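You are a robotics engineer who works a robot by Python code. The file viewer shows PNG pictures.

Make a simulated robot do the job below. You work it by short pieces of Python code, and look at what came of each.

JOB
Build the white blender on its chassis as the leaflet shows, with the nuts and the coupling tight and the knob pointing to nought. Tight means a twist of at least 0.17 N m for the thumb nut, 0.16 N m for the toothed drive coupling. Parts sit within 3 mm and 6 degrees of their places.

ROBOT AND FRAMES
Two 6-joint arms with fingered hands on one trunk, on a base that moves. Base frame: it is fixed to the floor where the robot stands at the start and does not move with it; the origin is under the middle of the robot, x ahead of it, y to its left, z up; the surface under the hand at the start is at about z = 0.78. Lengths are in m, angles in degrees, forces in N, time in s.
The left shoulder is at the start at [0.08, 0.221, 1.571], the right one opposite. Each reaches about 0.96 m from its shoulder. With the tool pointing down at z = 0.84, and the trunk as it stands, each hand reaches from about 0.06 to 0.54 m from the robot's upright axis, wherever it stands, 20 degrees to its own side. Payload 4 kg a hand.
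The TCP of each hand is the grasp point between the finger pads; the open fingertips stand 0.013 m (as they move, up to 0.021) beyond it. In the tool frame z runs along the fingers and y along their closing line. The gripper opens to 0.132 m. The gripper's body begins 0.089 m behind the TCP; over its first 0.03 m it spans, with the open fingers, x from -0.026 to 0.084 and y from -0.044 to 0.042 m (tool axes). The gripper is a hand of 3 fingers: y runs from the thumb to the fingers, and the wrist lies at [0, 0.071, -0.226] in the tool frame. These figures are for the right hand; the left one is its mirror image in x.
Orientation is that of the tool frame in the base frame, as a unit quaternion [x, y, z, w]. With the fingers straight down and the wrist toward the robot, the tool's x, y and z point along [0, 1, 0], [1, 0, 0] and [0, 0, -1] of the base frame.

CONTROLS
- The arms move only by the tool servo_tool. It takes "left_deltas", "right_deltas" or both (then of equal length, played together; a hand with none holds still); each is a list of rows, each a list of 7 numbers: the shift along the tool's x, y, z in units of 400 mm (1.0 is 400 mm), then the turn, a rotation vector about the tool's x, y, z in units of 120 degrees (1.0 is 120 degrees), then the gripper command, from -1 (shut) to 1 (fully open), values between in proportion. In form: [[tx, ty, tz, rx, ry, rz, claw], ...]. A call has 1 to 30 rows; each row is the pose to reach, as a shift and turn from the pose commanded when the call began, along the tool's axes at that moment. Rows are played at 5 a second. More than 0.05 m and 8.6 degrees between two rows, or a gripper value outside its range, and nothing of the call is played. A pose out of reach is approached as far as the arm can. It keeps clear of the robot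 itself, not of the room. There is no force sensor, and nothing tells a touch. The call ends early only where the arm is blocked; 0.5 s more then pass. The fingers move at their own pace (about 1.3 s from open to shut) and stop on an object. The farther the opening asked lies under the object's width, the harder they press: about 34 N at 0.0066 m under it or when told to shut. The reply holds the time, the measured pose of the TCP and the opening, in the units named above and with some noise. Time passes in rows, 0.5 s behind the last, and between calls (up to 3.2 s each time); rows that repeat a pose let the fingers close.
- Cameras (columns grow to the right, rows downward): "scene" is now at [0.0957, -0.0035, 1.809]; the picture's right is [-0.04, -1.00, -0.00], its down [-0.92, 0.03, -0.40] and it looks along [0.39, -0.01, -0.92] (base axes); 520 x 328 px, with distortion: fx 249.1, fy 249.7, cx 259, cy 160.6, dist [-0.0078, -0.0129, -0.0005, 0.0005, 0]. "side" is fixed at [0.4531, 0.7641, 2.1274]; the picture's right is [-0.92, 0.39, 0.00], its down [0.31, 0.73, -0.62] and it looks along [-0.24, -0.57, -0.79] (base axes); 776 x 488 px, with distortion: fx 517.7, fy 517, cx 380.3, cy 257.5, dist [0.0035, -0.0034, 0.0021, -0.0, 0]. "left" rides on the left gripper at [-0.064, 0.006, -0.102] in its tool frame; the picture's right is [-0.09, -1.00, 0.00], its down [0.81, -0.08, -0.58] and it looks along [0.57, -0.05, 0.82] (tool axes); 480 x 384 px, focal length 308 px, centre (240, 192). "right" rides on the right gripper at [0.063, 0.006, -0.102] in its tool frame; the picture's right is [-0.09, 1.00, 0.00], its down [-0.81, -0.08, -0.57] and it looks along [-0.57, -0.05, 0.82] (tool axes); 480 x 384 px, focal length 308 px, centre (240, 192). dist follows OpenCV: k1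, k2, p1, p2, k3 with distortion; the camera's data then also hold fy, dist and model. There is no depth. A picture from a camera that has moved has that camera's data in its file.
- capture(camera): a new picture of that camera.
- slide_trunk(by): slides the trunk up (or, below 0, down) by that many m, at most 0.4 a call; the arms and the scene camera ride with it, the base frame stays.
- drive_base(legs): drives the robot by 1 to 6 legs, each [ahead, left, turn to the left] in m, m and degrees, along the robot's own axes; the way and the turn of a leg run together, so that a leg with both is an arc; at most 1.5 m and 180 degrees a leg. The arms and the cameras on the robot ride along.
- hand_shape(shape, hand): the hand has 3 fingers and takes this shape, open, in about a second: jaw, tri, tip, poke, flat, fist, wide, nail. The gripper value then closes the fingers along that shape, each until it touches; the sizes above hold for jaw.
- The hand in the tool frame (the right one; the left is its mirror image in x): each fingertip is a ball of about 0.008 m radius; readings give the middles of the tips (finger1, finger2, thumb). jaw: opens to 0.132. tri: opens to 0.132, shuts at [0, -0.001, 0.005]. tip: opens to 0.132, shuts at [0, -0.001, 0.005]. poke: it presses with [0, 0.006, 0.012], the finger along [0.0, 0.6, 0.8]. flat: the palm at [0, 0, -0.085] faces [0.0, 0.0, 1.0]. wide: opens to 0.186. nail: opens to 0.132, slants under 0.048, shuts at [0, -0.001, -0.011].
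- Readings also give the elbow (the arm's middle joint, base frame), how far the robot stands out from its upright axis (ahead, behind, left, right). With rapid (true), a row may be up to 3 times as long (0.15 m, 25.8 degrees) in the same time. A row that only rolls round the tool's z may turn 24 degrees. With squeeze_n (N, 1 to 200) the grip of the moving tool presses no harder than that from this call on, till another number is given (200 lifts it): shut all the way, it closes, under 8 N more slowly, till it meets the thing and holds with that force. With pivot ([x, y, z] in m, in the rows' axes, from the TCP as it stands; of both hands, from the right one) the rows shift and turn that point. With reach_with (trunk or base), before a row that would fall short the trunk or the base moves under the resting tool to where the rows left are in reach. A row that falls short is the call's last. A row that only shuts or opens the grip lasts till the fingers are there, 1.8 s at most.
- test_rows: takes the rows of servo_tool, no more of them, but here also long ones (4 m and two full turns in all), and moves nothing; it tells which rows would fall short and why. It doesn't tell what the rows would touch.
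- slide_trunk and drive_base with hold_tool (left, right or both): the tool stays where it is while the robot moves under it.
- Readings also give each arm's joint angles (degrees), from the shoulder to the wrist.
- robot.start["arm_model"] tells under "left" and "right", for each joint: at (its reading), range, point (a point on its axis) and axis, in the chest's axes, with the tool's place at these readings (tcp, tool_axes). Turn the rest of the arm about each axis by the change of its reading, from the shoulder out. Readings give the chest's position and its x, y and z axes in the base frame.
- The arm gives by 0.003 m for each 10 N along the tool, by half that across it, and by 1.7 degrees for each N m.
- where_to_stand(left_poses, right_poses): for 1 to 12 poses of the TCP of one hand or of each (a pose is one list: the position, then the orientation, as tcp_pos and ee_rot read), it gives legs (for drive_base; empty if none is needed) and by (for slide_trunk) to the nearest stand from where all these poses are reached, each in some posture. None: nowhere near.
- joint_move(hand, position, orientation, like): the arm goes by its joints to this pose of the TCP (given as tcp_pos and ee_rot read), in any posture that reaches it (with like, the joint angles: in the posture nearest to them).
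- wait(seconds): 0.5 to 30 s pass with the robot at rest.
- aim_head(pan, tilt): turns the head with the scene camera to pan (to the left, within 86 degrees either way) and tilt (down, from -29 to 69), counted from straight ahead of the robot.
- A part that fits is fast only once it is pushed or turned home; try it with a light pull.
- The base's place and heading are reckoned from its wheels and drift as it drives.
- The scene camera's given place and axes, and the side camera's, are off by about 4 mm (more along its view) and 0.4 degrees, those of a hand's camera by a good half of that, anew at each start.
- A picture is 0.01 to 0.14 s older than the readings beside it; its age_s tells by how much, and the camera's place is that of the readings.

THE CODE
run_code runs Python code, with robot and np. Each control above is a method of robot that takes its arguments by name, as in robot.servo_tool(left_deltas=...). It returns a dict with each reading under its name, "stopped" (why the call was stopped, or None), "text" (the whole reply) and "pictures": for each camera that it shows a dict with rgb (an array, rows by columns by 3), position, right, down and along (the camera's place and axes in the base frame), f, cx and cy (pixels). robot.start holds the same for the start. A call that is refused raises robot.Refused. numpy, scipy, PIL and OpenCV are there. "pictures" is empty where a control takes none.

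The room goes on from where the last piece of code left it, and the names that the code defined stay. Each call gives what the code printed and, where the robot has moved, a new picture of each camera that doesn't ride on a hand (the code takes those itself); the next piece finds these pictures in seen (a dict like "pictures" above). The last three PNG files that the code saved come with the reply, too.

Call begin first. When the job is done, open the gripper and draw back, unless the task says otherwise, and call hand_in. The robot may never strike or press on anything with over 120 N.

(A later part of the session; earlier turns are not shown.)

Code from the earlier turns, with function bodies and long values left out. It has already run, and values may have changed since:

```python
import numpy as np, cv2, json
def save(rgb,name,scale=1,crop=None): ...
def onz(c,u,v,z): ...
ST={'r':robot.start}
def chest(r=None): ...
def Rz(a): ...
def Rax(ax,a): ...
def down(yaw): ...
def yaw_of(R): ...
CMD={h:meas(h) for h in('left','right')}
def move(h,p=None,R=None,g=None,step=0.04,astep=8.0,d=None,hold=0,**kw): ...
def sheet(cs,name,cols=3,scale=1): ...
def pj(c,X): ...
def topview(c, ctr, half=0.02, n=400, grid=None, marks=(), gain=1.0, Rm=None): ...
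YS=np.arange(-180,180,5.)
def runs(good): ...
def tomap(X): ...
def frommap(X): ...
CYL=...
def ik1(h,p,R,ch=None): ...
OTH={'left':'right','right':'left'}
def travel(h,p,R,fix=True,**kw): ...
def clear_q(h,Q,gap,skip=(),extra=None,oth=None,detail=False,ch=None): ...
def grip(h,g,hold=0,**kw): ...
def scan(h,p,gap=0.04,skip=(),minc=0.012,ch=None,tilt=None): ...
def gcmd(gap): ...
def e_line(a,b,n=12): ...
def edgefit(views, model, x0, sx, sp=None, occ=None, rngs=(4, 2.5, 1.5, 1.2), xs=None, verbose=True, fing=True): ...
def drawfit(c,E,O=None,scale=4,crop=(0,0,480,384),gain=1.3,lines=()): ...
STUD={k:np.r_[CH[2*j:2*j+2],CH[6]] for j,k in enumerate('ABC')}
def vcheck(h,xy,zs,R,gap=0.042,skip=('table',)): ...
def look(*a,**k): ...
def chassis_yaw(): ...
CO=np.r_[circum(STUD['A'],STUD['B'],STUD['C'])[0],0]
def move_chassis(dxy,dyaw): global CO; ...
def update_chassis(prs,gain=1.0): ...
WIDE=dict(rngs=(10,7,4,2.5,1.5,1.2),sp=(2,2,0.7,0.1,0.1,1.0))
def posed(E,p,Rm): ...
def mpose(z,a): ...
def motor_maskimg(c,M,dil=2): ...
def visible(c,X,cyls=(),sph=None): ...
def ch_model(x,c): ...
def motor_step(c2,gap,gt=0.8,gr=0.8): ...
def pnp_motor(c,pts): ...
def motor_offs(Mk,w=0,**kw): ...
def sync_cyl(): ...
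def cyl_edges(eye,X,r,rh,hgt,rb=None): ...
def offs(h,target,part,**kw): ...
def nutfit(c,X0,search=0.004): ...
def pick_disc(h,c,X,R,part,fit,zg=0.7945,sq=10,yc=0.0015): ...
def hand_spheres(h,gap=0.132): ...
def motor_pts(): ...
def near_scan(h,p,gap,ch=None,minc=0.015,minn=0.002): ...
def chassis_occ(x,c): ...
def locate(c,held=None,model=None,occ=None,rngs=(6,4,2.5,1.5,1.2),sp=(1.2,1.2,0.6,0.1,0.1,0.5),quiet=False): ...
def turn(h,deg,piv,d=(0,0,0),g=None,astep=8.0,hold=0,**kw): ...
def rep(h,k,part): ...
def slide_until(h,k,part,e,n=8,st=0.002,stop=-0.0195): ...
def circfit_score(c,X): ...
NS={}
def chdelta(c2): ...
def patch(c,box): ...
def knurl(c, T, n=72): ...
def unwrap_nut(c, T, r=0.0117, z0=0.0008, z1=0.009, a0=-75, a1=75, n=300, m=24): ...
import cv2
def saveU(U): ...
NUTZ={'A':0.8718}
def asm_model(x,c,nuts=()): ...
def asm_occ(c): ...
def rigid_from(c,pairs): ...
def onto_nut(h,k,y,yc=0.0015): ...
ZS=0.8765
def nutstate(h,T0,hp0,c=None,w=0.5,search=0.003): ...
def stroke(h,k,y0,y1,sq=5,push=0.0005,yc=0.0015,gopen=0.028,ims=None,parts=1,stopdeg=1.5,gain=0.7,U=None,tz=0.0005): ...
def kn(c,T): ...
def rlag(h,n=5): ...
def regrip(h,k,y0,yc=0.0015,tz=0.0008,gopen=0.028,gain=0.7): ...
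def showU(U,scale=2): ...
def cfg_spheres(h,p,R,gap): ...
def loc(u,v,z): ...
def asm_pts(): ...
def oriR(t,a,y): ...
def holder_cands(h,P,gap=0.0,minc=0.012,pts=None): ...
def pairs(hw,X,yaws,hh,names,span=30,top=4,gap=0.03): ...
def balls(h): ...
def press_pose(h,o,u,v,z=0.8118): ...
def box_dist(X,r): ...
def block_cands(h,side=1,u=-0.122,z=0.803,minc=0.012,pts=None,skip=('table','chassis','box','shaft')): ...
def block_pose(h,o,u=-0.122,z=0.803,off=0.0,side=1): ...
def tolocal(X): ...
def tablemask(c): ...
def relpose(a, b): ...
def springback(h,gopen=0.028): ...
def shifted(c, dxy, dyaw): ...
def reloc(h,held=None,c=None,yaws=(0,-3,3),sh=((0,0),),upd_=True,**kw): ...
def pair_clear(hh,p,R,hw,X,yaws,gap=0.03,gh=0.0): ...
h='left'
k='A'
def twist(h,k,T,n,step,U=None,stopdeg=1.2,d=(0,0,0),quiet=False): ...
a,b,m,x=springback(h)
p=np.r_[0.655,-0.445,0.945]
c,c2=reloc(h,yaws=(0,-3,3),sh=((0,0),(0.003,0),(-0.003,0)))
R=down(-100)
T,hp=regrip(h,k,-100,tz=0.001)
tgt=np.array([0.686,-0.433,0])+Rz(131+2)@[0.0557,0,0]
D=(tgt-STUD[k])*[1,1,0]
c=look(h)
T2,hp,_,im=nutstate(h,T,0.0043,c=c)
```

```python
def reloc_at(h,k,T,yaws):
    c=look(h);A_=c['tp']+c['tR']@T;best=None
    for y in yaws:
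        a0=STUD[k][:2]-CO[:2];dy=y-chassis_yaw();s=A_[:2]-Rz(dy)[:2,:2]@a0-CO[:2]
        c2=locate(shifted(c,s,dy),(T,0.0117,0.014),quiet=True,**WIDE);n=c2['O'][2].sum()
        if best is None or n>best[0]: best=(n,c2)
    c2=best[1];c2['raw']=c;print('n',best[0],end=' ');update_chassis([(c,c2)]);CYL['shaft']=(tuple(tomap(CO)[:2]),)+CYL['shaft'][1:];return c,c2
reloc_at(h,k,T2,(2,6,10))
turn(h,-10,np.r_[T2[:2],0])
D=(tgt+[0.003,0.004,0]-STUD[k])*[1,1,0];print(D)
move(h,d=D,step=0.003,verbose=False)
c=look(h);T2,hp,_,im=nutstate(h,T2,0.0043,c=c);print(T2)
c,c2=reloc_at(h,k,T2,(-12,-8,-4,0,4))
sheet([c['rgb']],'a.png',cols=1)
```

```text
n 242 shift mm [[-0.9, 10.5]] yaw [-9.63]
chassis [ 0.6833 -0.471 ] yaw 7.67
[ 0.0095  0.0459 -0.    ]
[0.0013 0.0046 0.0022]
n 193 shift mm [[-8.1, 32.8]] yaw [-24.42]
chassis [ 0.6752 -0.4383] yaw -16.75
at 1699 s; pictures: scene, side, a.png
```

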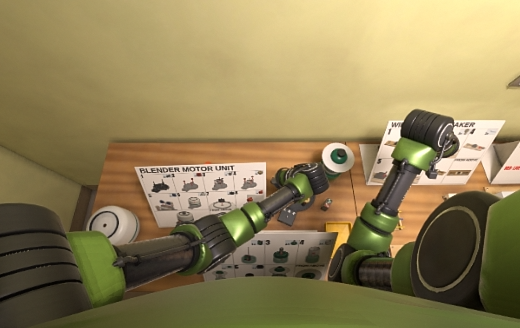

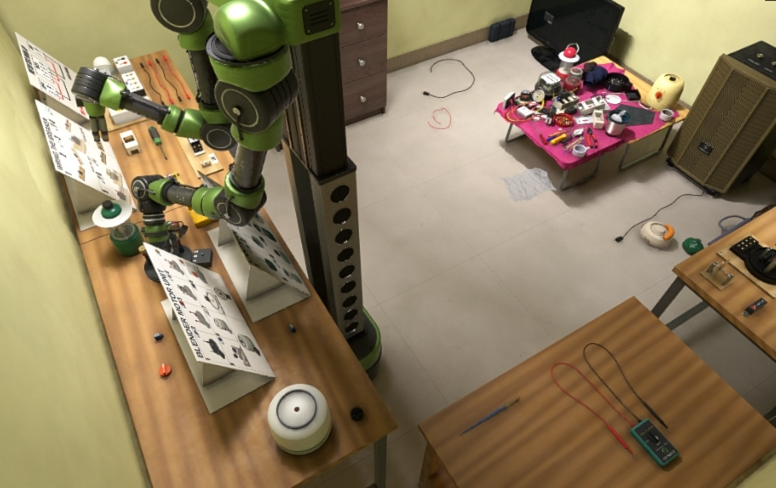

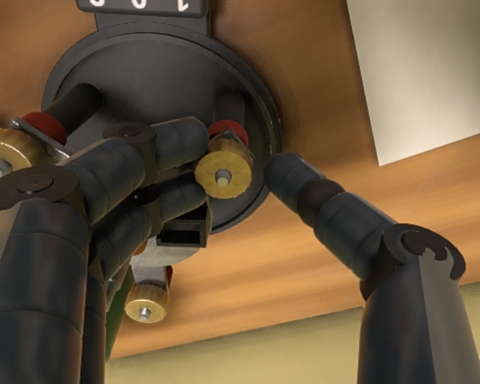

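```python
print(runs(near_scan('left',np.r_[STUD['A'][:2],0.873],0.03)))
move(h,d=CMD[h][1]@[0,0.003,0],verbose=False);NS[k]['push']=0
T,hp=regrip(h,k,-108,tz=0.0003);c,c2=reloc(h,(T,0.0117,0.014),yaws=(0,));print('tip',hp,T)
r=grip(h,gcmd(0.011),hold=2,squeeze_n=200);print(r[h+'_finger_gap'],r[h+'_fingertips']);U=[]
L=twist(h,k,T,6,-5,U,stopdeg=2,d=(0,0,-0.001));showU(U,2);NS[k]['push']=0.001
print(ST['r'][h+'_fingertips'])
c=look(h);sheet([c['rgb']],'a.png',cols=1)
```

```text
[(-145, -100), (20, 20)]
n 190 shift mm [[-0.2, 0.1]] yaw [-0.06]
chassis [ 0.675  -0.4382] yaw -16.81
tip 0.0042999999999999965 [0.0003 0.0017 0.0005]
0.0143 [[-0.0118, 0.013, 0.0034], [0.0124, 0.0132, 0.0041], [0.0001, -0.0142, 0.0031]]
yaw -113 lag 0.16 cam 0.17 dp [ 0.5 -1.2 -1.1] T [-0.4  1.7 -0.7] tip 4.1 gap 0.0133 ch [-0.6  0.2] 0.0 n181
yaw -118 lag 0.09 cam 0.10 dp [ 0.3 -1.  -1.1] T [-0.2  1.8 -0.9] tip 4.3 gap 0.0123 ch [-0.4 -0.1] -0.0 n220
yaw -123 lag 0.12 cam 0.20 dp [ 0.7 -0.7 -1.5] T [-0.5  2.2 -1.4] tip 4.3 gap 0.0133 ch [-0.5  0.9] -0.0 n225
yaw -128 lag 0.44 cam 0.57 dp [ 0.2 -0.4  0.5] T [ 0.5  2.4 -0.2] tip 4.2 gap 0.0137 ch [-0.7  0.1] -0.1 n227
yaw -133 lag 0.44 cam 0.62 dp [ 2.6 -0.7  0.1] T [0.  2.8 0.1] tip 4.2 gap 0.0135 ch [0.2 0.2] -0.2 n220
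yaw -138 lag 0.46 cam 0.60 dp [ 2.4 -2.  -1.5] T [-1.6  2.5 -0.8] tip 4.1 gap 0.0131 ch [-0.5  0.1] -0.2 n224
mean lag [0.28 0.38]
[[-0.0119, 0.0143, 0.0047], [0.0123, 0.0127, 0.0039], [-0.0001, -0.0139, 0.0036]]
at 1711 s; pictures: scene, side, u.png, a.png
```

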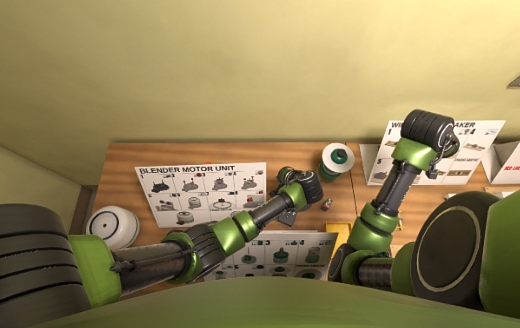

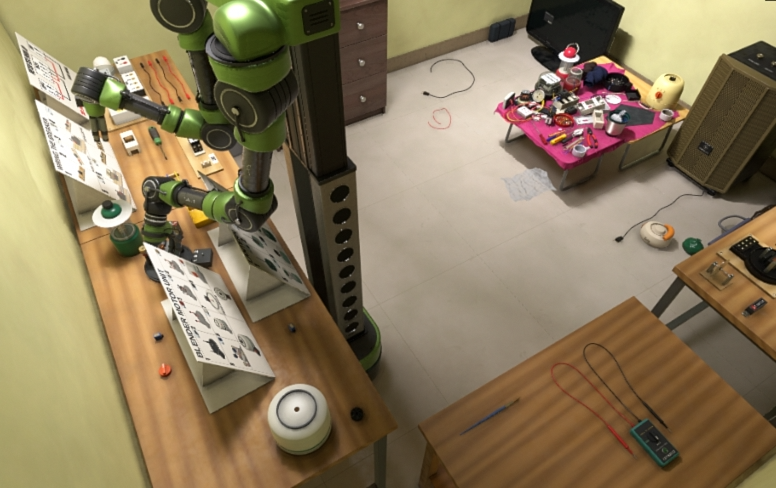

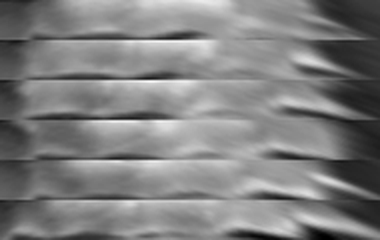

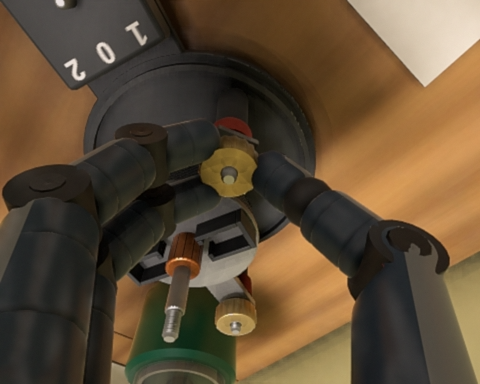

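```python
a,b,m,x=springback(h,gopen=0.026)
# control: same grip without any turning
T,hp=regrip(h,k,-125,tz=0.0003,gopen=0.026)
r=grip(h,gcmd(0.011),hold=2);print(r[h+'_finger_gap'])
a,b,m,x=springback(h,gopen=0.026)
```

```text
spring back rot [-0.135  0.021 -0.136] +-0.006 shift [-0.98  1.08 -0.29] => twist 0.080 N m px 43143
0.0162
spring back rot [-0.005 -0.058 -0.094] +-0.006 shift [-0.05 -1.02  1.43] => twist 0.055 N m px 44446
at 1717 s; pictures: scene, side
```

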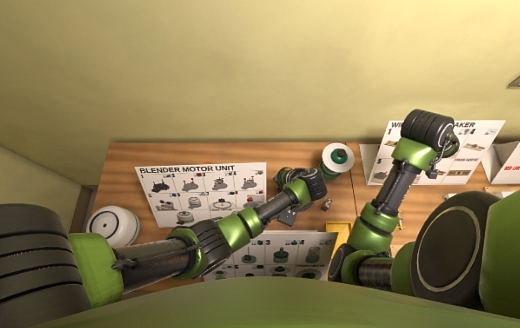

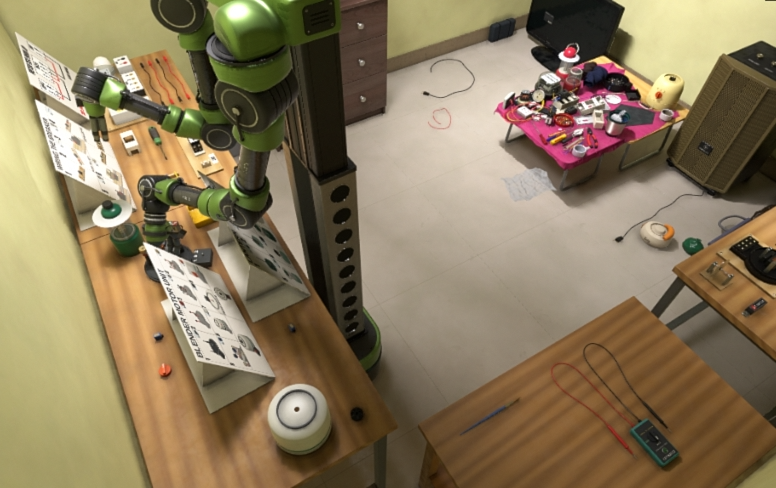

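```python
def safe_open(h,T,gopen=0.026):
    g=ST['r'][h+'_finger_gap'];T2,hp,c,im=nutstate(h,T,0.0043,w=0)
    if g<0.0098 or np.linalg.norm(T2[:2]-[0,0.002])>0.004: print('NOT opening: gap',g,T2);sheet([c['rgb']],'a.png',cols=1);return None
    return springback(h,gopen)
T,hp=regrip(h,k,-106,tz=0.0003,gopen=0.026);print('tip',hp,T)
r=grip(h,gcmd(0.0075),hold=2,squeeze_n=200);print(r[h+'_finger_gap'],r[h+'_fingertips']);U=[]
if r[h+'_finger_gap']>0.0105:
    L=twist(h,k,T,7,-5,U,stopdeg=2,d=(0,0,-0.001));showU(U,2);NS[k]['push']=0.001
o=safe_open(h,T)
```

```text
tip 0.004399999999999996 [-0.0004  0.0016 -0.0003]
0.0147 [[-0.0124, 0.0109, 0.004], [0.0117, 0.0131, 0.0044], [0.0004, -0.0128, 0.002]]
yaw -111 lag 0.02 cam -0.79 dp [ 0.6 -1.5 -1.2] T [-1.1  2.3 -2. ] tip 4.3 gap 0.0141 ch [-0.7  0.2] 0.8 n167
yaw -116 lag 0.12 cam -0.75 dp [ 1.  -1.5 -1. ] T [-1.1  2.6 -1.6] tip 4.4 gap 0.0133 ch [-0.9 -0.2] 0.9 n190
yaw -121 lag 0.26 cam -0.51 dp [-0.2 -1.5 -1. ] T [-1.6  2.6 -1.9] tip 4.3 gap 0.0133 ch [-1.6 -0.1] 0.9 n213
yaw -126 lag 0.36 cam -0.68 dp [-0.5 -1.4 -1. ] T [-1.8  2.6 -2. ] tip 4.3 gap 0.0133 ch [-1.8  0.4] 1.1 n217
yaw -131 lag 0.40 cam -0.57 dp [-0.1 -1.4 -1.1] T [-1.5  3.  -1.4] tip 4.2 gap 0.0133 ch [-2.  1.] 1.0 n222
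yaw -136 lag -0.16 cam 2.62 dp [-1.6  1.   0.2] T [ 1.6  2.7 -1.1] tip 2.3 gap 0.0089 ch [-1.6 -2.7] -2.8 n103
chassis moves
mean lag [ 0.17 -0.11]
NOT opening: gap 0.0089 [ 0.0018 -0.0004 -0.0011]
at 1727 s; pictures: scene, side, u.png, a.png
```

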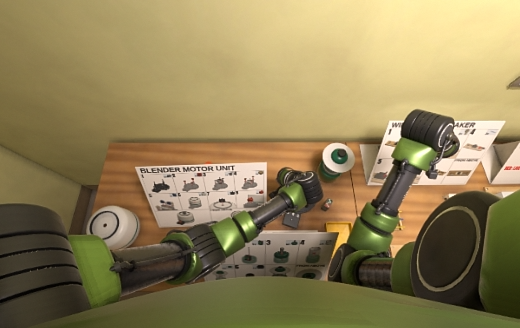

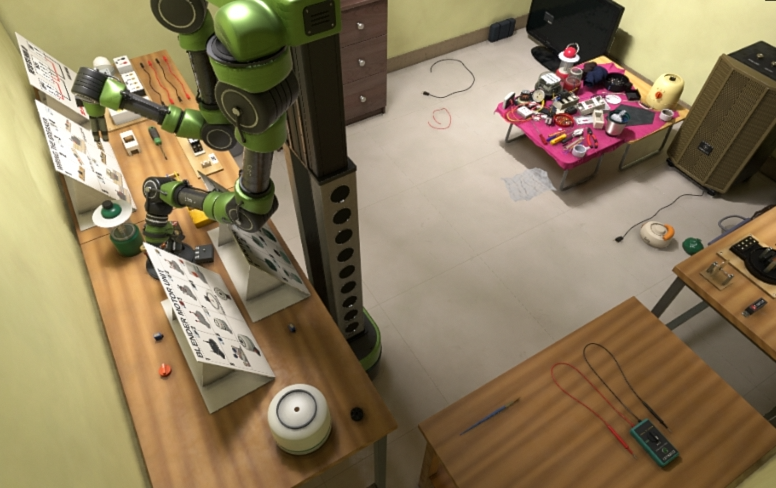

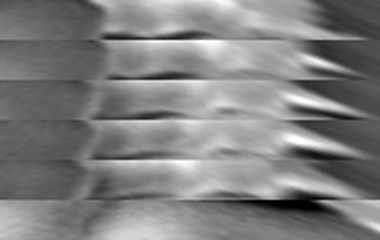

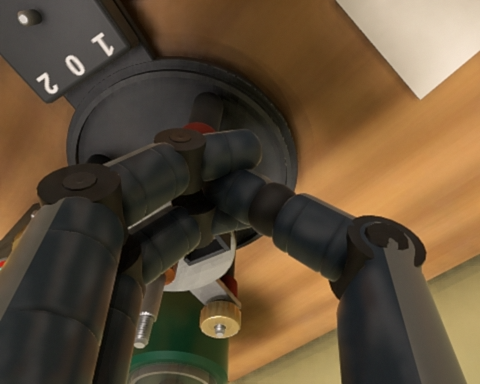

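```python
move(h,d=CMD[h][1]@[0,-0.003,0],verbose=False);move(h,d=(0,0,0.05),step=0.006,verbose=False)
grip(h,gcmd(0.032))
c,c2=reloc(h,yaws=(0,4,8,12),sh=((0,0),(-0.005,-0.007),(-0.008,-0.014)))
sheet([drawfit(c2,asm_model(c2['moff'],c2),c2['O'],1)],'a.png',cols=1)
```

```text
n 223 shift mm [[-14.7, -13.8]] yaw [9.38]
chassis [ 0.6603 -0.452 ] yaw -7.43
at 1732 s; pictures: scene, side, a.png
```

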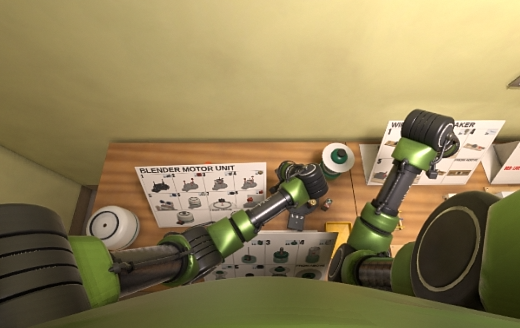

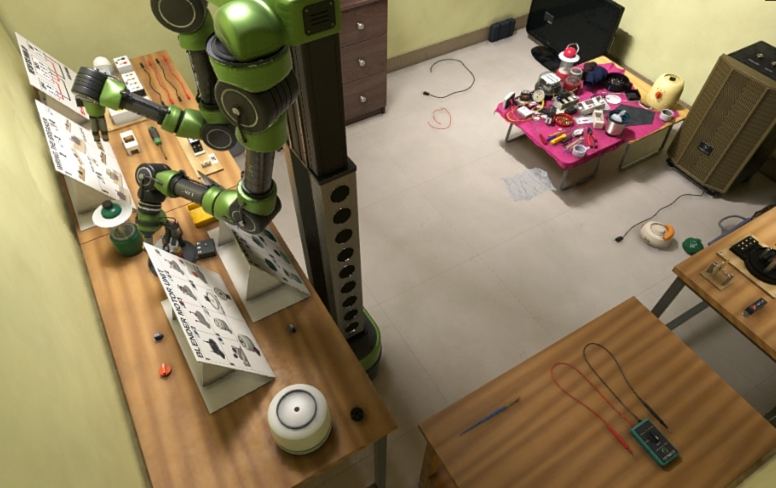

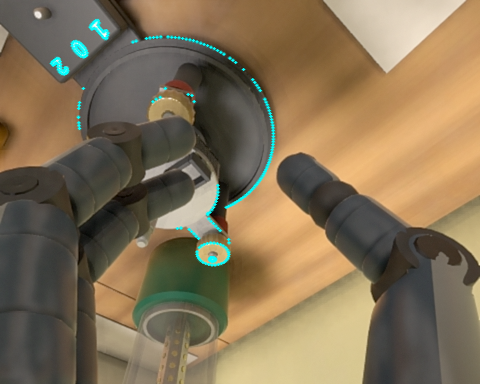

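```python
print(runs(near_scan('left',np.r_[STUD['C'][:2],0.8745],0.03)),runs(near_scan('left',np.r_[STUD['C'][:2]+[0.035,0.005],0.92],0.03)))
k='C';R=down(-140);NS[k]['hp']=0.0044
travel(h,np.r_[STUD[k][:2],0.922]-R[:,1]*0.0015,R,fix=False,iters=3000,minc=0.015)
c,c2=reloc(h,yaws=(0,))
sheet([drawfit(c2,asm_model(c2['moff'],c2),c2['O'],1)],'a.png',cols=1)
```

```text
[(-155, -115), (55, 130), (170, 175)] [(20, 85), (125, 130), (150, 260)]
plan left: 3 rows, clear (0.015, 'shaft', (16, 0)) goal q [-59.  25.   0.  58. -40. -85. -86.] max tilt 3
n 154 shift mm [[0.1, -0.6]] yaw [1.11]
chassis [ 0.6605 -0.4526] yaw -6.32
at 1734 s; pictures: scene, side, a.png
```

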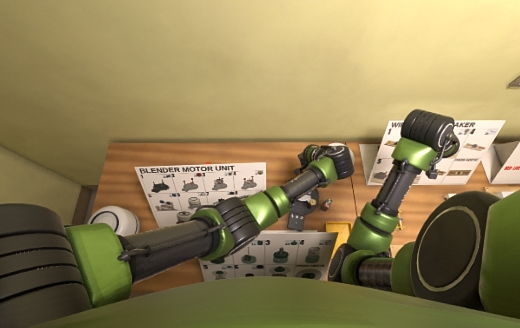

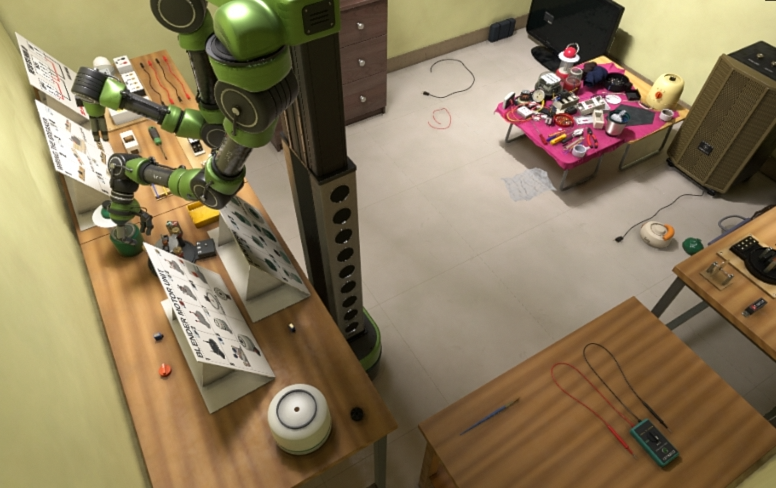

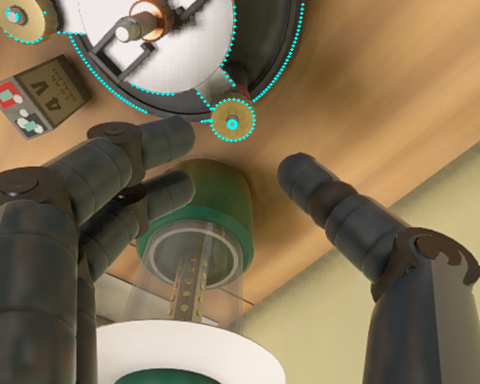

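```python
D=np.array([0.033,0.024,0]);print([vcheck(h,STUD[k][:2]+D[:2]*f,[0.874],R,0.03,skip=('table','chassis','shaft','box')) for f in(0.5,1)])
onto_nut(h,k,-138)
T,hp=regrip(h,k,-138,tz=0.0005);print(T,hp)
grip(h,gcmd(0.019),squeeze_n=15)
move(h,d=D*0.5+CMD[h][1]@[0,-0.002,0],step=0.003,verbose=False);turn(h,6,np.r_[T[:2],0])
c=look(h);T2,hp,_,im=nutstate(h,T+[0,0.002,0],0.0043,c=c);print(T2)
c,c2=reloc_at(h,k,T2,(-4,0,4,8))
move(h,d=D*0.5,step=0.003,verbose=False);turn(h,6,np.r_[T[:2],0])
c=look(h);T2,hp,_,im=nutstate(h,T2,0.0043,c=c);print(T2)
c,c2=reloc_at(h,k,T2,(2,6,10,14))
sheet([c['rgb']],'a.png',cols=1)
```

```text
[[(0.874, 27, 42, (0.054, 'fixed', (0, 27)))], [(0.874, 26, 41, (0.056, 'fixed', (0, 14)))]]
onto [-1.3 -1.7  9. ] 111
onto [-0.8  0.8  7.1] 107
[0.0001 0.0011 0.0008] 0.004199999999999997
[-0.0009  0.0051  0.0007]
n 94 shift mm [[11.6, 2.9]] yaw [6.41]
chassis [ 0.672  -0.4497] yaw 0.09
[-0.0033  0.0068  0.001 ]
n 91 shift mm [[16.6, 5.2]] yaw [10.08]
chassis [ 0.6887 -0.4445] yaw 10.16
at 1749 s; pictures: scene, side, a.png
```

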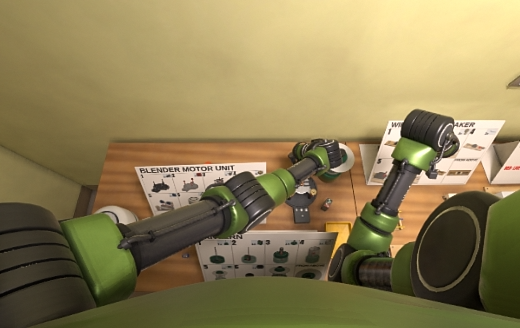

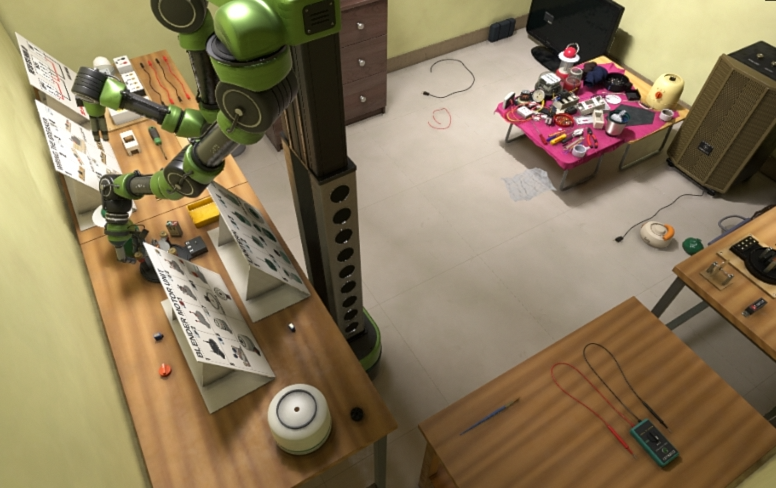

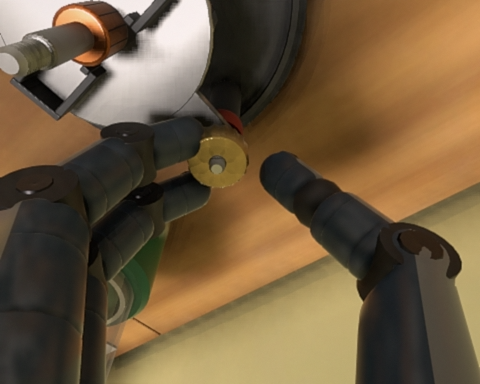

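```python
move(h,d=CMD[h][1]@[-0.0025,0.004,0],step=0.002,verbose=False);grip(h,gcmd(0.028));move(h,d=(0,0,0.05),step=0.01,verbose=False)
k='A';R=down(-105)
travel(h,np.r_[STUD[k][:2],0.922]-R[:,1]*0.0015,R,fix=False,iters=3000,minc=0.015)
c,c2=reloc(h,yaws=(0,-2,2))
for h_ in('left','right'): print(h_,runs(near_scan(h_,np.r_[STUD['A'][:2],0.873],0.03)))
PP={'boxL':loc(-0.128,0.018,0.8118),'boxR':loc(-0.128,-0.018,0.8118),'boxR2':loc(-0.095,-0.02,0.8118)}
for a_ in(-45,-70,-95): PP['fl%d'%a_]=loc(0.064*np.cos(np.radians(a_)),0.064*np.sin(np.radians(a_)),0.79)
HC={(h_,n):holder_cands(h_,P,minc=0.010) for h_ in('left','right') for n,P in PP.items()}
HC[('left','blk')]=block_cands('left');HC[('right','blkR')]=block_cands('right',side=-1)
print({k_:len(v) for k_,v in HC.items()})
for hw in('left','right'):
    ok=near_scan(hw,np.r_[STUD['A'][:2],0.873],0.03);yaws=[int(y) for y,o in zip(YS,ok) if o];hh=OTH[hw];print(hw)
    for n in [n for (a_,n) in HC if a_==hh]:
        for r in pairs(hw,np.r_[STUD['A'][:2],0.873],yaws,hh,[n],span=25,top=1): print('   ',[float(x) if isinstance(x,np.floating) else x for x in r])
```

```text
plan left: 4 rows, clear (0.015, 'shaft', (23, 9)) goal q [ -60.   17.    0.   70.  -34. -110.  -59.] max tilt 7
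n 266 shift mm [[0.9, 0.5]] yaw [-1.17]
chassis [ 0.6895 -0.444 ] yaw 8.99
left [(-160, -75), (100, 120)]
right [(-165, -160), (-145, -75), (100, 120)]
{('left', 'boxL'): 71, ('left', 'boxR'): 60, ('left', 'boxR2'): 126, ('left', 'fl-45'): 0, ('left', 'fl-70'): 0, ('left', 'fl-95'): 0, ('right', 'boxL'): 31, ('right', 'boxR'): 45, ('right', 'boxR2'): 63, ('right', 'fl-45'): 3, ('right', 'fl-70'): 0, ('right', 'fl-95'): 0, ('left', 'blk'): 38, ('right', 'blkR'): 1}
left
    [0.015, 'boxL', (48, 260, -150), (-160, -135), 0.025, 0.01, 0.006]
    [0.023, 'boxR', (36, 260, -105), (-160, -135), 0.037, 0.018, 0.006]
    [0.02, 'boxR2', (48, 220, -105), (-160, -135), 0.033, 0.015, 0.011]
    [-0.017, 'fl-45', (12, 20, 30), (-160, -135), -0.017, 0.011, 0.005]
    [0.018, 'blkR', (50, 225, -20, 2), (-160, -135), 0.076, 0.013, 0.027]
right
    [-0.014, 'boxL', (36, 100, -30), (-105, -80), -0.014, 0.014, 0.006]
    [-0.029, 'boxR', (12, 120, 60), (-100, -75), -0.029, 0.013, 0.003]
    [-0.036, 'boxR2', (24, 160, 30), (-100, -75), -0.036, 0.011, 0.012]
    [-0.021, 'blk', (18, 120, 0, 0), (-105, -80), -0.021, 0.013, 0.026]
at 1754 s; pictures: scene, side
```

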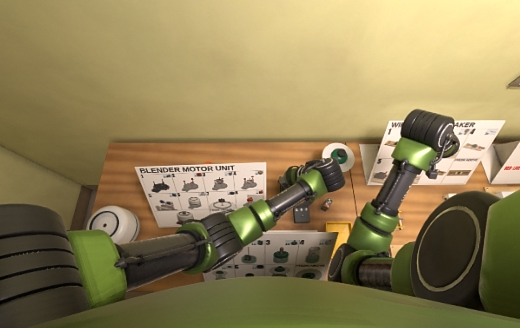

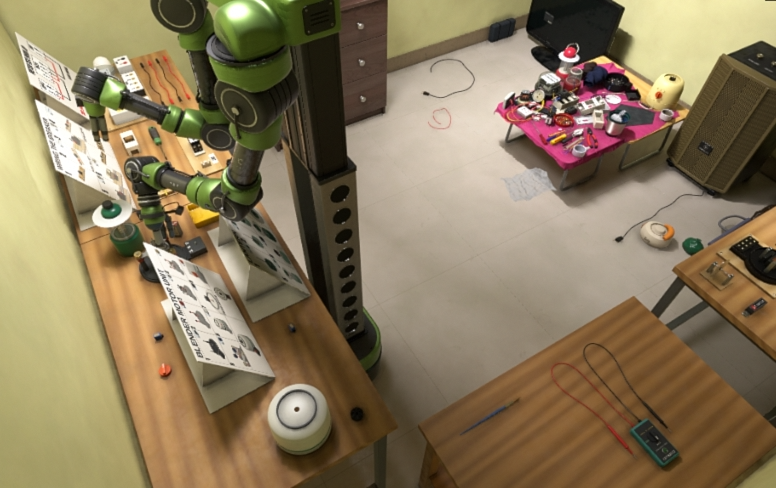

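```python
NS[k]['push']=0;onto_nut(h,k,-105)
T,hp=regrip(h,k,-98,tz=0.0003,gopen=0.028,yc=0.001);print('tip',hp,T)
r=grip(h,-1,hold=2,squeeze_n=22);print(r[h+'_finger_gap'],r[h+'_fingertips']);U=[]
if r[h+'_finger_gap']>0.0105:
    L=twist(h,k,T,5,-4,U,stopdeg=2);showU(U,2)
o=safe_open(h,T)
```

```text
onto [-0.1 -0.7 10.8] 253
onto [0.5 1.3 6. ] 237
tip 0.0042999999999999965 [-0.0003  0.0012  0.0003]
0.0145 [[-0.0118, 0.012, 0.0044], [0.0118, 0.0145, 0.0039], [-0.0003, -0.0146, 0.0029]]
yaw -102 lag 0.41 cam 0.38 dp [ 0.7  0.3 -2.8] T [ 0.3  2.1 -0.7] tip 4.2 gap 0.0145 ch [-0.5 -0.8] 0.0 n212
yaw -106 lag 0.60 cam 0.61 dp [ 0.5  0.5 -3.2] T [ 0.9  1.9 -0.4] tip 4.2 gap 0.0146 ch [-0.3 -0.5] -0.0 n225
yaw -110 lag 1.00 cam 0.87 dp [ 0.8  0.7 -3.2] T [ 0.3  2.1 -1.2] tip 4.1 gap 0.0146 ch [ 0.2 -0.1] 0.0 n229
yaw -114 lag 0.93 cam 1.16 dp [ 2.3  0.8 -3.4] T [ 0.2  2.3 -0.9] tip 4.3 gap 0.0145 ch [ 0.2 -0.8] -0.2 n228
yaw -118 lag 0.93 cam 1.32 dp [ 2.3  0.7 -3.6] T [ 0.2  1.9 -1.1] tip 4.2 gap 0.0145 ch [ 0.6 -0.8] -0.4 n235
mean lag [0.77 0.87]
spring back rot [-0.188 -0.062 -0.697] +-0.008 shift [-0.29 -1.47  0.73] => twist 0.410 N m px 40500
at 1769 s; pictures: scene, side, u.png
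```

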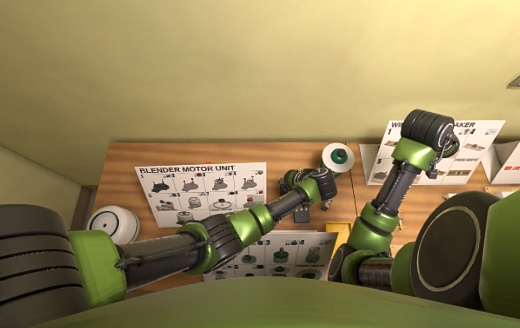

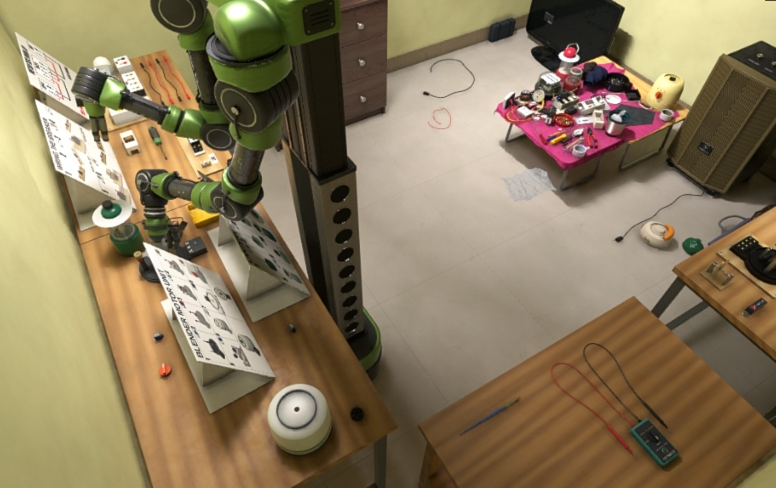

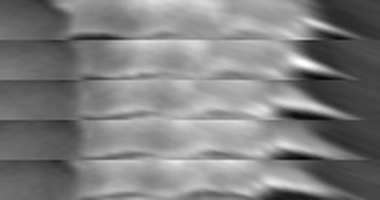

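```python
T,hp=regrip(h,k,-100,tz=0.0008,gopen=0.026)
grip(h,gcmd(0.019),squeeze_n=15)
move(h,d=np.array([-0.002,0.011,0])+CMD[h][1]@[0,-0.003,0],step=0.003,verbose=False)
c=look(h);T2,hp,_,im=nutstate(h,T+[0,0.003,0],0.0043,c=c);print(T2)
move(h,d=CMD[h][1]@(0.8*(T2-[0,0.0015,T2[2]])),step=0.002,verbose=False);grip(h,gcmd(0.028));move(h,d=(0,0,0.05),step=0.01,verbose=False)
move_chassis(np.array([-0.005,0.007]),-5)
c,c2=reloc(h,yaws=(0,-2,2))
sheet([drawfit(c2,asm_model(c2['moff'],c2),c2['O'],1)],'a.png',cols=1)
for z in(0.875,0.885,0.90):
  for s in(1,-1):
    P=loc(0,s*0.0221,z)
    for h_ in('left','right'):
        cp,cR=chest();print(z,s,h_,scan(h_,P,0.03,skip=('chassis','shaft','table','box')))
```

```text
[0.0009 0.0049 0.0012]
chassis [ 0.6845 -0.437 ] yaw 3.99
n 264 shift mm [[2.4, -1.8]] yaw [0.56]
chassis [ 0.6869 -0.4387] yaw 4.55
0.875 1 left [(110, 130), (150, 430)]
0.875 1 right [(-150, -35), (110, 195)]
0.875 -1 left [(10, 125), (145, 260)]
0.875 -1 right [(-160, -45), (70, 185)]
0.885 1 left [(150, 490)]
0.885 1 right [(-150, -40), (80, 195)]
0.885 -1 left [(0, 125), (145, 270)]
0.885 -1 right [(-160, -45), (75, 185)]
0.9 1 left [(-10, 130), (150, 290)]
0.9 1 right [(-150, -45), (85, 195)]
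0.9 -1 left [(-20, 125), (145, 290)]
0.9 -1 right [(-155, -50), (80, 185)]
at 1781 s; pictures: scene, side, a.png
```

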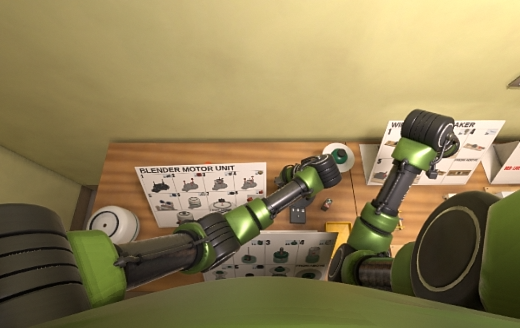

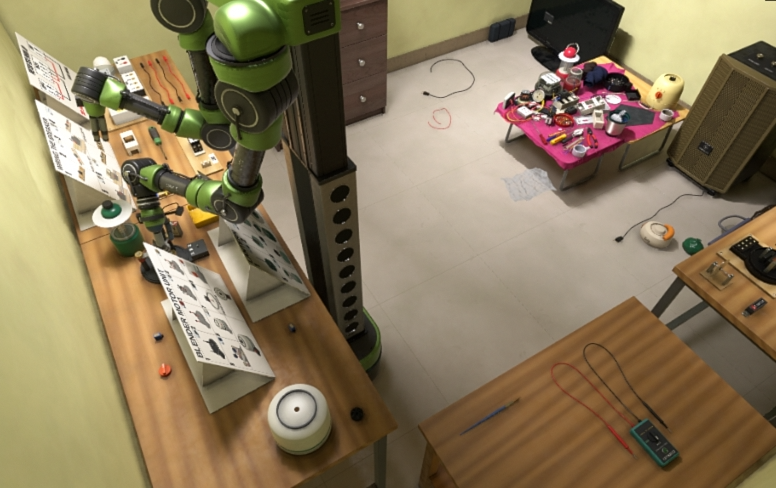

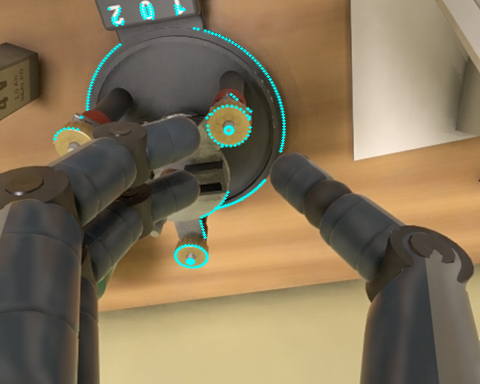

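```python
X0=np.array([0.751,-0.17,0.804])
for z in(0.80,0.83,0.87,0.9): print(z,scan('left',np.r_[X0[:2],z],0.035,skip=('table',)))
grip(h,gcmd(0.04),squeeze_n=200)
R=down(40)
travel(h,np.r_[X0[:2],0.865],R,fix=False,iters=3000)
c=look(h)
sheet([c['rgb'],topview(c,X0,half=0.025,n=384,grid=0.005,gain=1.3)],'a.png',cols=2)
```

```text
0.8 [(30, 60)]
0.83 [(-50, 70)]
0.87 [(-100, -40), (20, 110)]
0.9 [(-130, -100), (-75, -60), (45, 150)]
plan left: 22 rows, clear (0.022, 'fixed', (0, 23)) goal q [ -12.   20.    0.   56.   27. -106.   44.] max tilt 31
at 1788 s; pictures: scene, side, a.png
```

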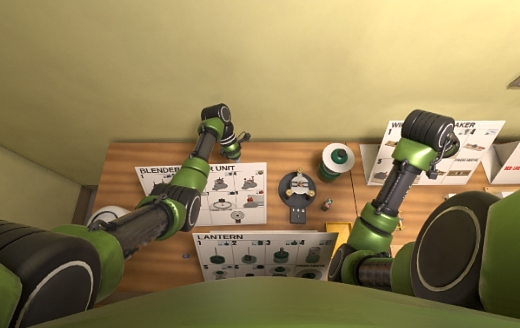

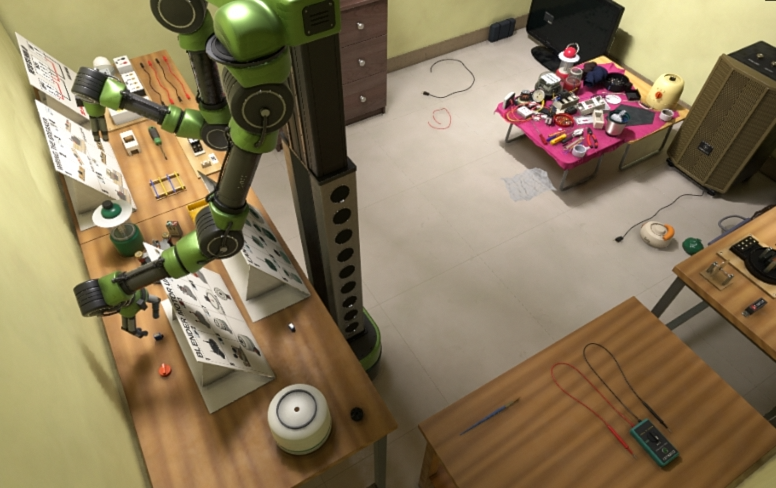

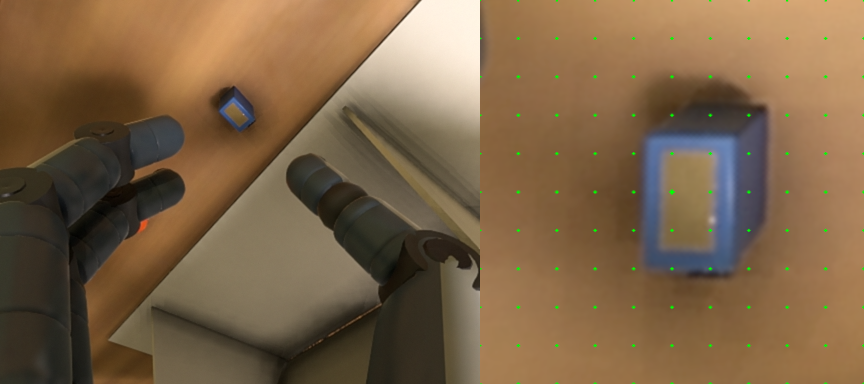

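```python
B2=np.array([0.7495,-0.1722,0.804]);cp,cR=chest()
for h_ in('left','right'):
  for zt in(1.50,1.525,1.548,1.58,1.61):
    ch=(np.r_[cp[:2],zt],cR);o=[]
    for y in(90,-90):
      for t in(-30,-20,-10,0,10,20,30):
        R=Rax((0,1,0),t)@down(y);rr=[]
        for z in(0.803,0.85):
            q,m=ik1(h_,np.r_[B2[:2],z],R,ch);rr.append((m,clear_q(h_,q[None],0.03,('table',),ch=ch)[0]))
        m,cl=np.min(rr,0)
        if m>2 and cl>0.008: o.append((y,t,int(m),int(cl*1000)))
    print(h_,zt,o)
q,m=ik1('left',np.r_[B2[:2],0.803],down(90));print(q,m,clear_q('left',q[None],0.03,('table',),detail=True))
```

```text
left 1.5 [(-90, 20, 10, 19)]
left 1.525 []
left 1.548 [(90, 10, 23, 15), (-90, 10, 9, 16)]
left 1.58 []
left 1.61 []
right 1.5 [(-90, 20, 10, 19)]
right 1.525 []
right 1.548 []
right 1.58 []
right 1.61 []
[ -9.3113  13.8793   0.      53.6255  42.3075 -72.7271  75.512 ] 38.62554570311778 (-0.014, 'fixed', (0, 42))
at 1788 s; pictures: none, as the robot has not moved
```

```python
for t in(6,8,10,12,14,16,18):
    R=Rax((0,1,0),t)@down(90);o=[]
    for z in(0.803,0.82,0.85,0.88):
        q,m=ik1('left',np.r_[B2[:2],z],R);o.append((int(m),clear_q('left',q[None],0.03,('table',),detail=True)))
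    print(t,o)
Mrel=(Rax((0,1,0),12)@down(90)).T@Rz(180)   # brush frame: x toward the carbon, z up
for s in(1,-1):
    R=Rz(chassis_yaw()-s*90)@Mrel.T;o=[]
    for z in(0.88,0.90,0.93):
        q,m=ik1('left',loc(0,s*0.0221,z),R);o.append((int(m),clear_q('left',q[None],0.03,('table','chassis','shaft'),detail=True)))
    print(s,round(yaw_of(R)),o)
```

```text
6 [(30, (0.001, 'fixed', (0, 41))), (36, (0.007, 'fixed', (0, 41))), (31, (0.022, 'fixed', (0, 41))), (27, (0.039, 'fixed', (0, 42)))]
8 [(27, (0.008, 'fixed', (0, 41))), (34, (0.012, 'fixed', (0, 41))), (30, (0.025, 'fixed', (0, 41))), (26, (0.042, 'fixed', (0, 41)))]
10 [(23, (0.015, 'fixed', (0, 41))), (30, (0.018, 'fixed', (0, 41))), (29, (0.029, 'fixed', (0, 41))), (25, (0.038, 'fixed', (0, 31)))]
12 [(18, (0.024, 'fixed', (0, 41))), (27, (0.025, 'fixed', (0, 41))), (29, (0.03, 'fixed', (0, 31))), (24, (0.03, 'fixed', (0, 31)))]
14 [(11, (0.023, 'fixed', (0, 31))), (22, (0.023, 'fixed', (0, 31))), (28, (0.023, 'fixed', (0, 31))), (23, (0.023, 'fixed', (0, 31)))]
16 [(-99, (0.016, 'fixed', (0, 31))), (17, (0.015, 'fixed', (0, 31))), (28, (0.015, 'fixed', (0, 31))), (22, (0.015, 'fixed', (0, 31)))]
18 [(-99, (0.013, 'fixed', (0, 31))), (10, (0.008, 'fixed', (0, 31))), (27, (0.008, 'fixed', (0, 31))), (22, (0.008, 'fixed', (0, 31)))]
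1 -175 [(54, (0.009, 'fixed', (0, 34))), (54, (0.002, 'fixed', (0, 34))), (51, (-0.002, 'fixed', (0, 34)))]
-1 5 [(-99, (0.035, 'fixed', (0, 34))), (-99, (0.035, 'fixed', (0, 34))), (4, (0.045, 'fixed', (0, 34)))]
at 1788 s; pictures: none, as the robot has not moved
```

```python
V=[c]
for y,t,z in((40,0,0.835),(65,5,0.84),(90,11,0.84)):
    R=Rz(y-90)@Rax((0,1,0),t)@down(90);p=np.r_[B2[:2],z];q,m=ik1(h,p,R);cl=clear_q(h,q[None],0.04,('table',),detail=True);print(y,m,cl)
    assert m>3 and cl[0]>0.012
    move(h,p,R,step=0.012,astep=5,verbose=False);V.append(look(h))
def croptile(c,X,half=45,s=4,gain=1.3):
    u,v=pj(c,X);u=int(np.clip(u,half,480-half));v=int(np.clip(v,half,384-half));im=cv2.resize(c['rgb'][v-half:v+half,u-half:u+half],None,fx=s,fy=s,interpolation=cv2.INTER_CUBIC)
    return np.clip(255*(im/255.)**(1/gain),0,255).astype(np.uint8)
sheet([croptile(v,B2-[0,0,0.008]) for v in V[1:]]+[topview(v,B2,half=0.02,n=360,grid=0.005,gain=1.3) for v in V[1:]],'a.png',cols=3)
```

```text
40 15.294717589191833 (0.017, 'fixed', (0, 23))
65 22.108173644224536 (0.03, 'fixed', (0, 31))
90 31.260397094360272 (0.027, 'fixed', (0, 41))
at 1795 s; pictures: scene, side, a.png
```

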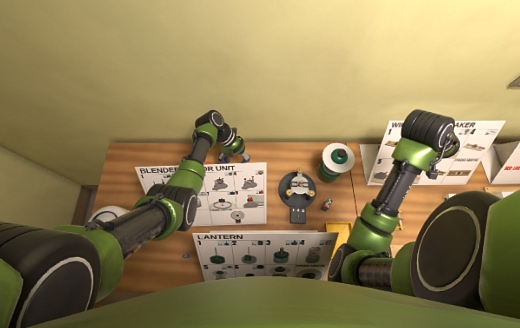

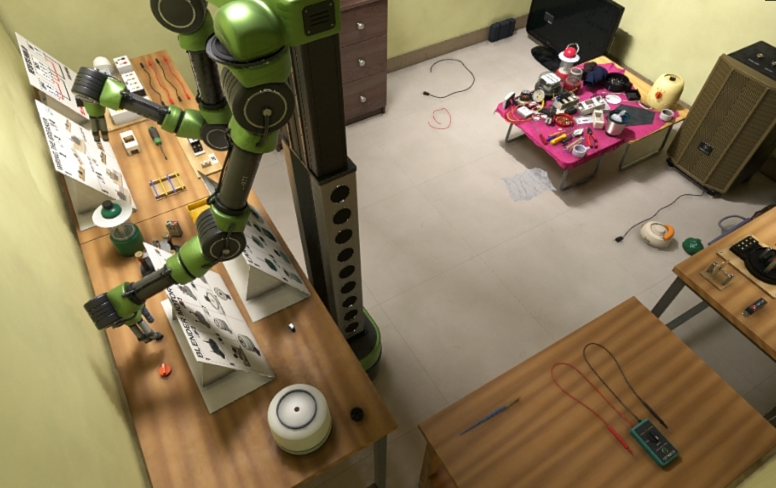

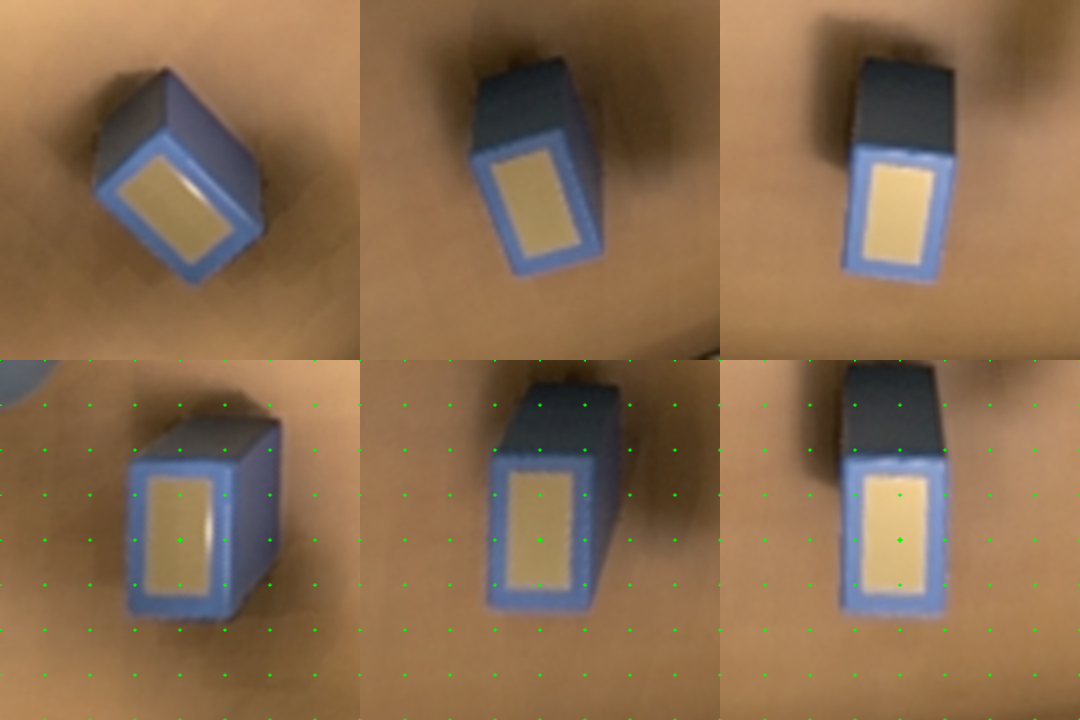

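```python
def rect(L,W,z,n=(12,8),m=0.0007):
    a,b=L/2,W/2;return [e_line((-a+m,s*b,z),(a-m,s*b,z),n[0]) for s in(1,-1)]+[e_line((s*a,-b+m,z),(s*a,b-m,z),n[1]) for s in(1,-1)]
def brush_edges(eye,P,Rm,D,faces=None):
    # P top centre; Rm: x toward the carbon, z up
    L,W,H,Lg,Wg=D;E=rect(L,W,0)+rect(Lg,Wg,0,(10,6));a,b=L/2,W/2
    if faces is None: faces=brush_faces(eye,P,Rm,D)
    fx,fy=faces;cor=set()
    if fx: E+=[e_line((fx*a,-b+0.001,-H),(fx*a,b-0.001,-H),8)] if fx<0 else [];cor|={(fx,1),(fx,-1)}
    if fy: E+=[e_line((-a+0.001,fy*b,-H),(a-0.001,fy*b,-H),10)];cor|={(1,fy),(-1,fy)}
    E+=[e_line((i*a,j*b,-0.002),(i*a,j*b,-H+0.002),10) for i,j in sorted(cor)]
    return posed(E,P,Rm)
def brush_faces(eye,P,Rm,D):
    e=Rm.T@(eye-P);return (int(np.sign(e[0])) if abs(e[0])>D[0]/2+0.01 else 0,int(np.sign(e[1])) if abs(e[1])>D[1]/2+0.01 else 0)
BD=np.array([0.0175,0.0115,0.0233,0.0132,0.007]);x0=np.r_[B2[:2],179,BD,0.804]
def fitB(V,x0,sx,sp=None,rngs=(4,2.5,1.5,1.2)):
    F={id(v['rgb']):brush_faces(v['position'],np.r_[x0[:2],x0[8]],Rz(x0[2]),x0[3:8]) for v in V}
    return edgefit(V,lambda x,c:brush_edges(c['position'],np.r_[x[:2],x[8]],Rz(x[2]),x[3:8],F[id(c['rgb'])]),x0,sx,sp=sp,rngs=rngs,verbose=False),F
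(x,cs,O,sd),F=fitB(V,x0,[2e-3,2e-3,3,1e-3,1e-3,2e-3,1e-3,1e-3,2e-3],sp=(0.7,0.1))
print(np.round(x*[1,1,1,1000,1000,1000,1000,1000,1],4),np.round(sd*1000,2))
def showB(c,P,Rm,D,half=45,s=4):
    u,v=pj(c,P-Rm[:,2]*0.008);u=int(np.clip(u,half,480-half));v=int(np.clip(v,half,384-half));return drawfit(c,brush_edges(c['position'],P,Rm,D),None,s,(u-half,v-half,u+half,v+half))
sheet([showB(v,np.r_[x[:2],x[8]],Rz(x[2]),x[3:8]) for v in cs[1:]],'a.png',cols=3)
```

```text
[  0.7497  -0.1719 178.5958  17.7769  11.9206  20.4369  13.0808   7.11     0.8033] [  0.62   0.42 219.39   0.17   0.11   0.24   0.14   0.09   1.23]
at 1795 s; pictures: a.png
```

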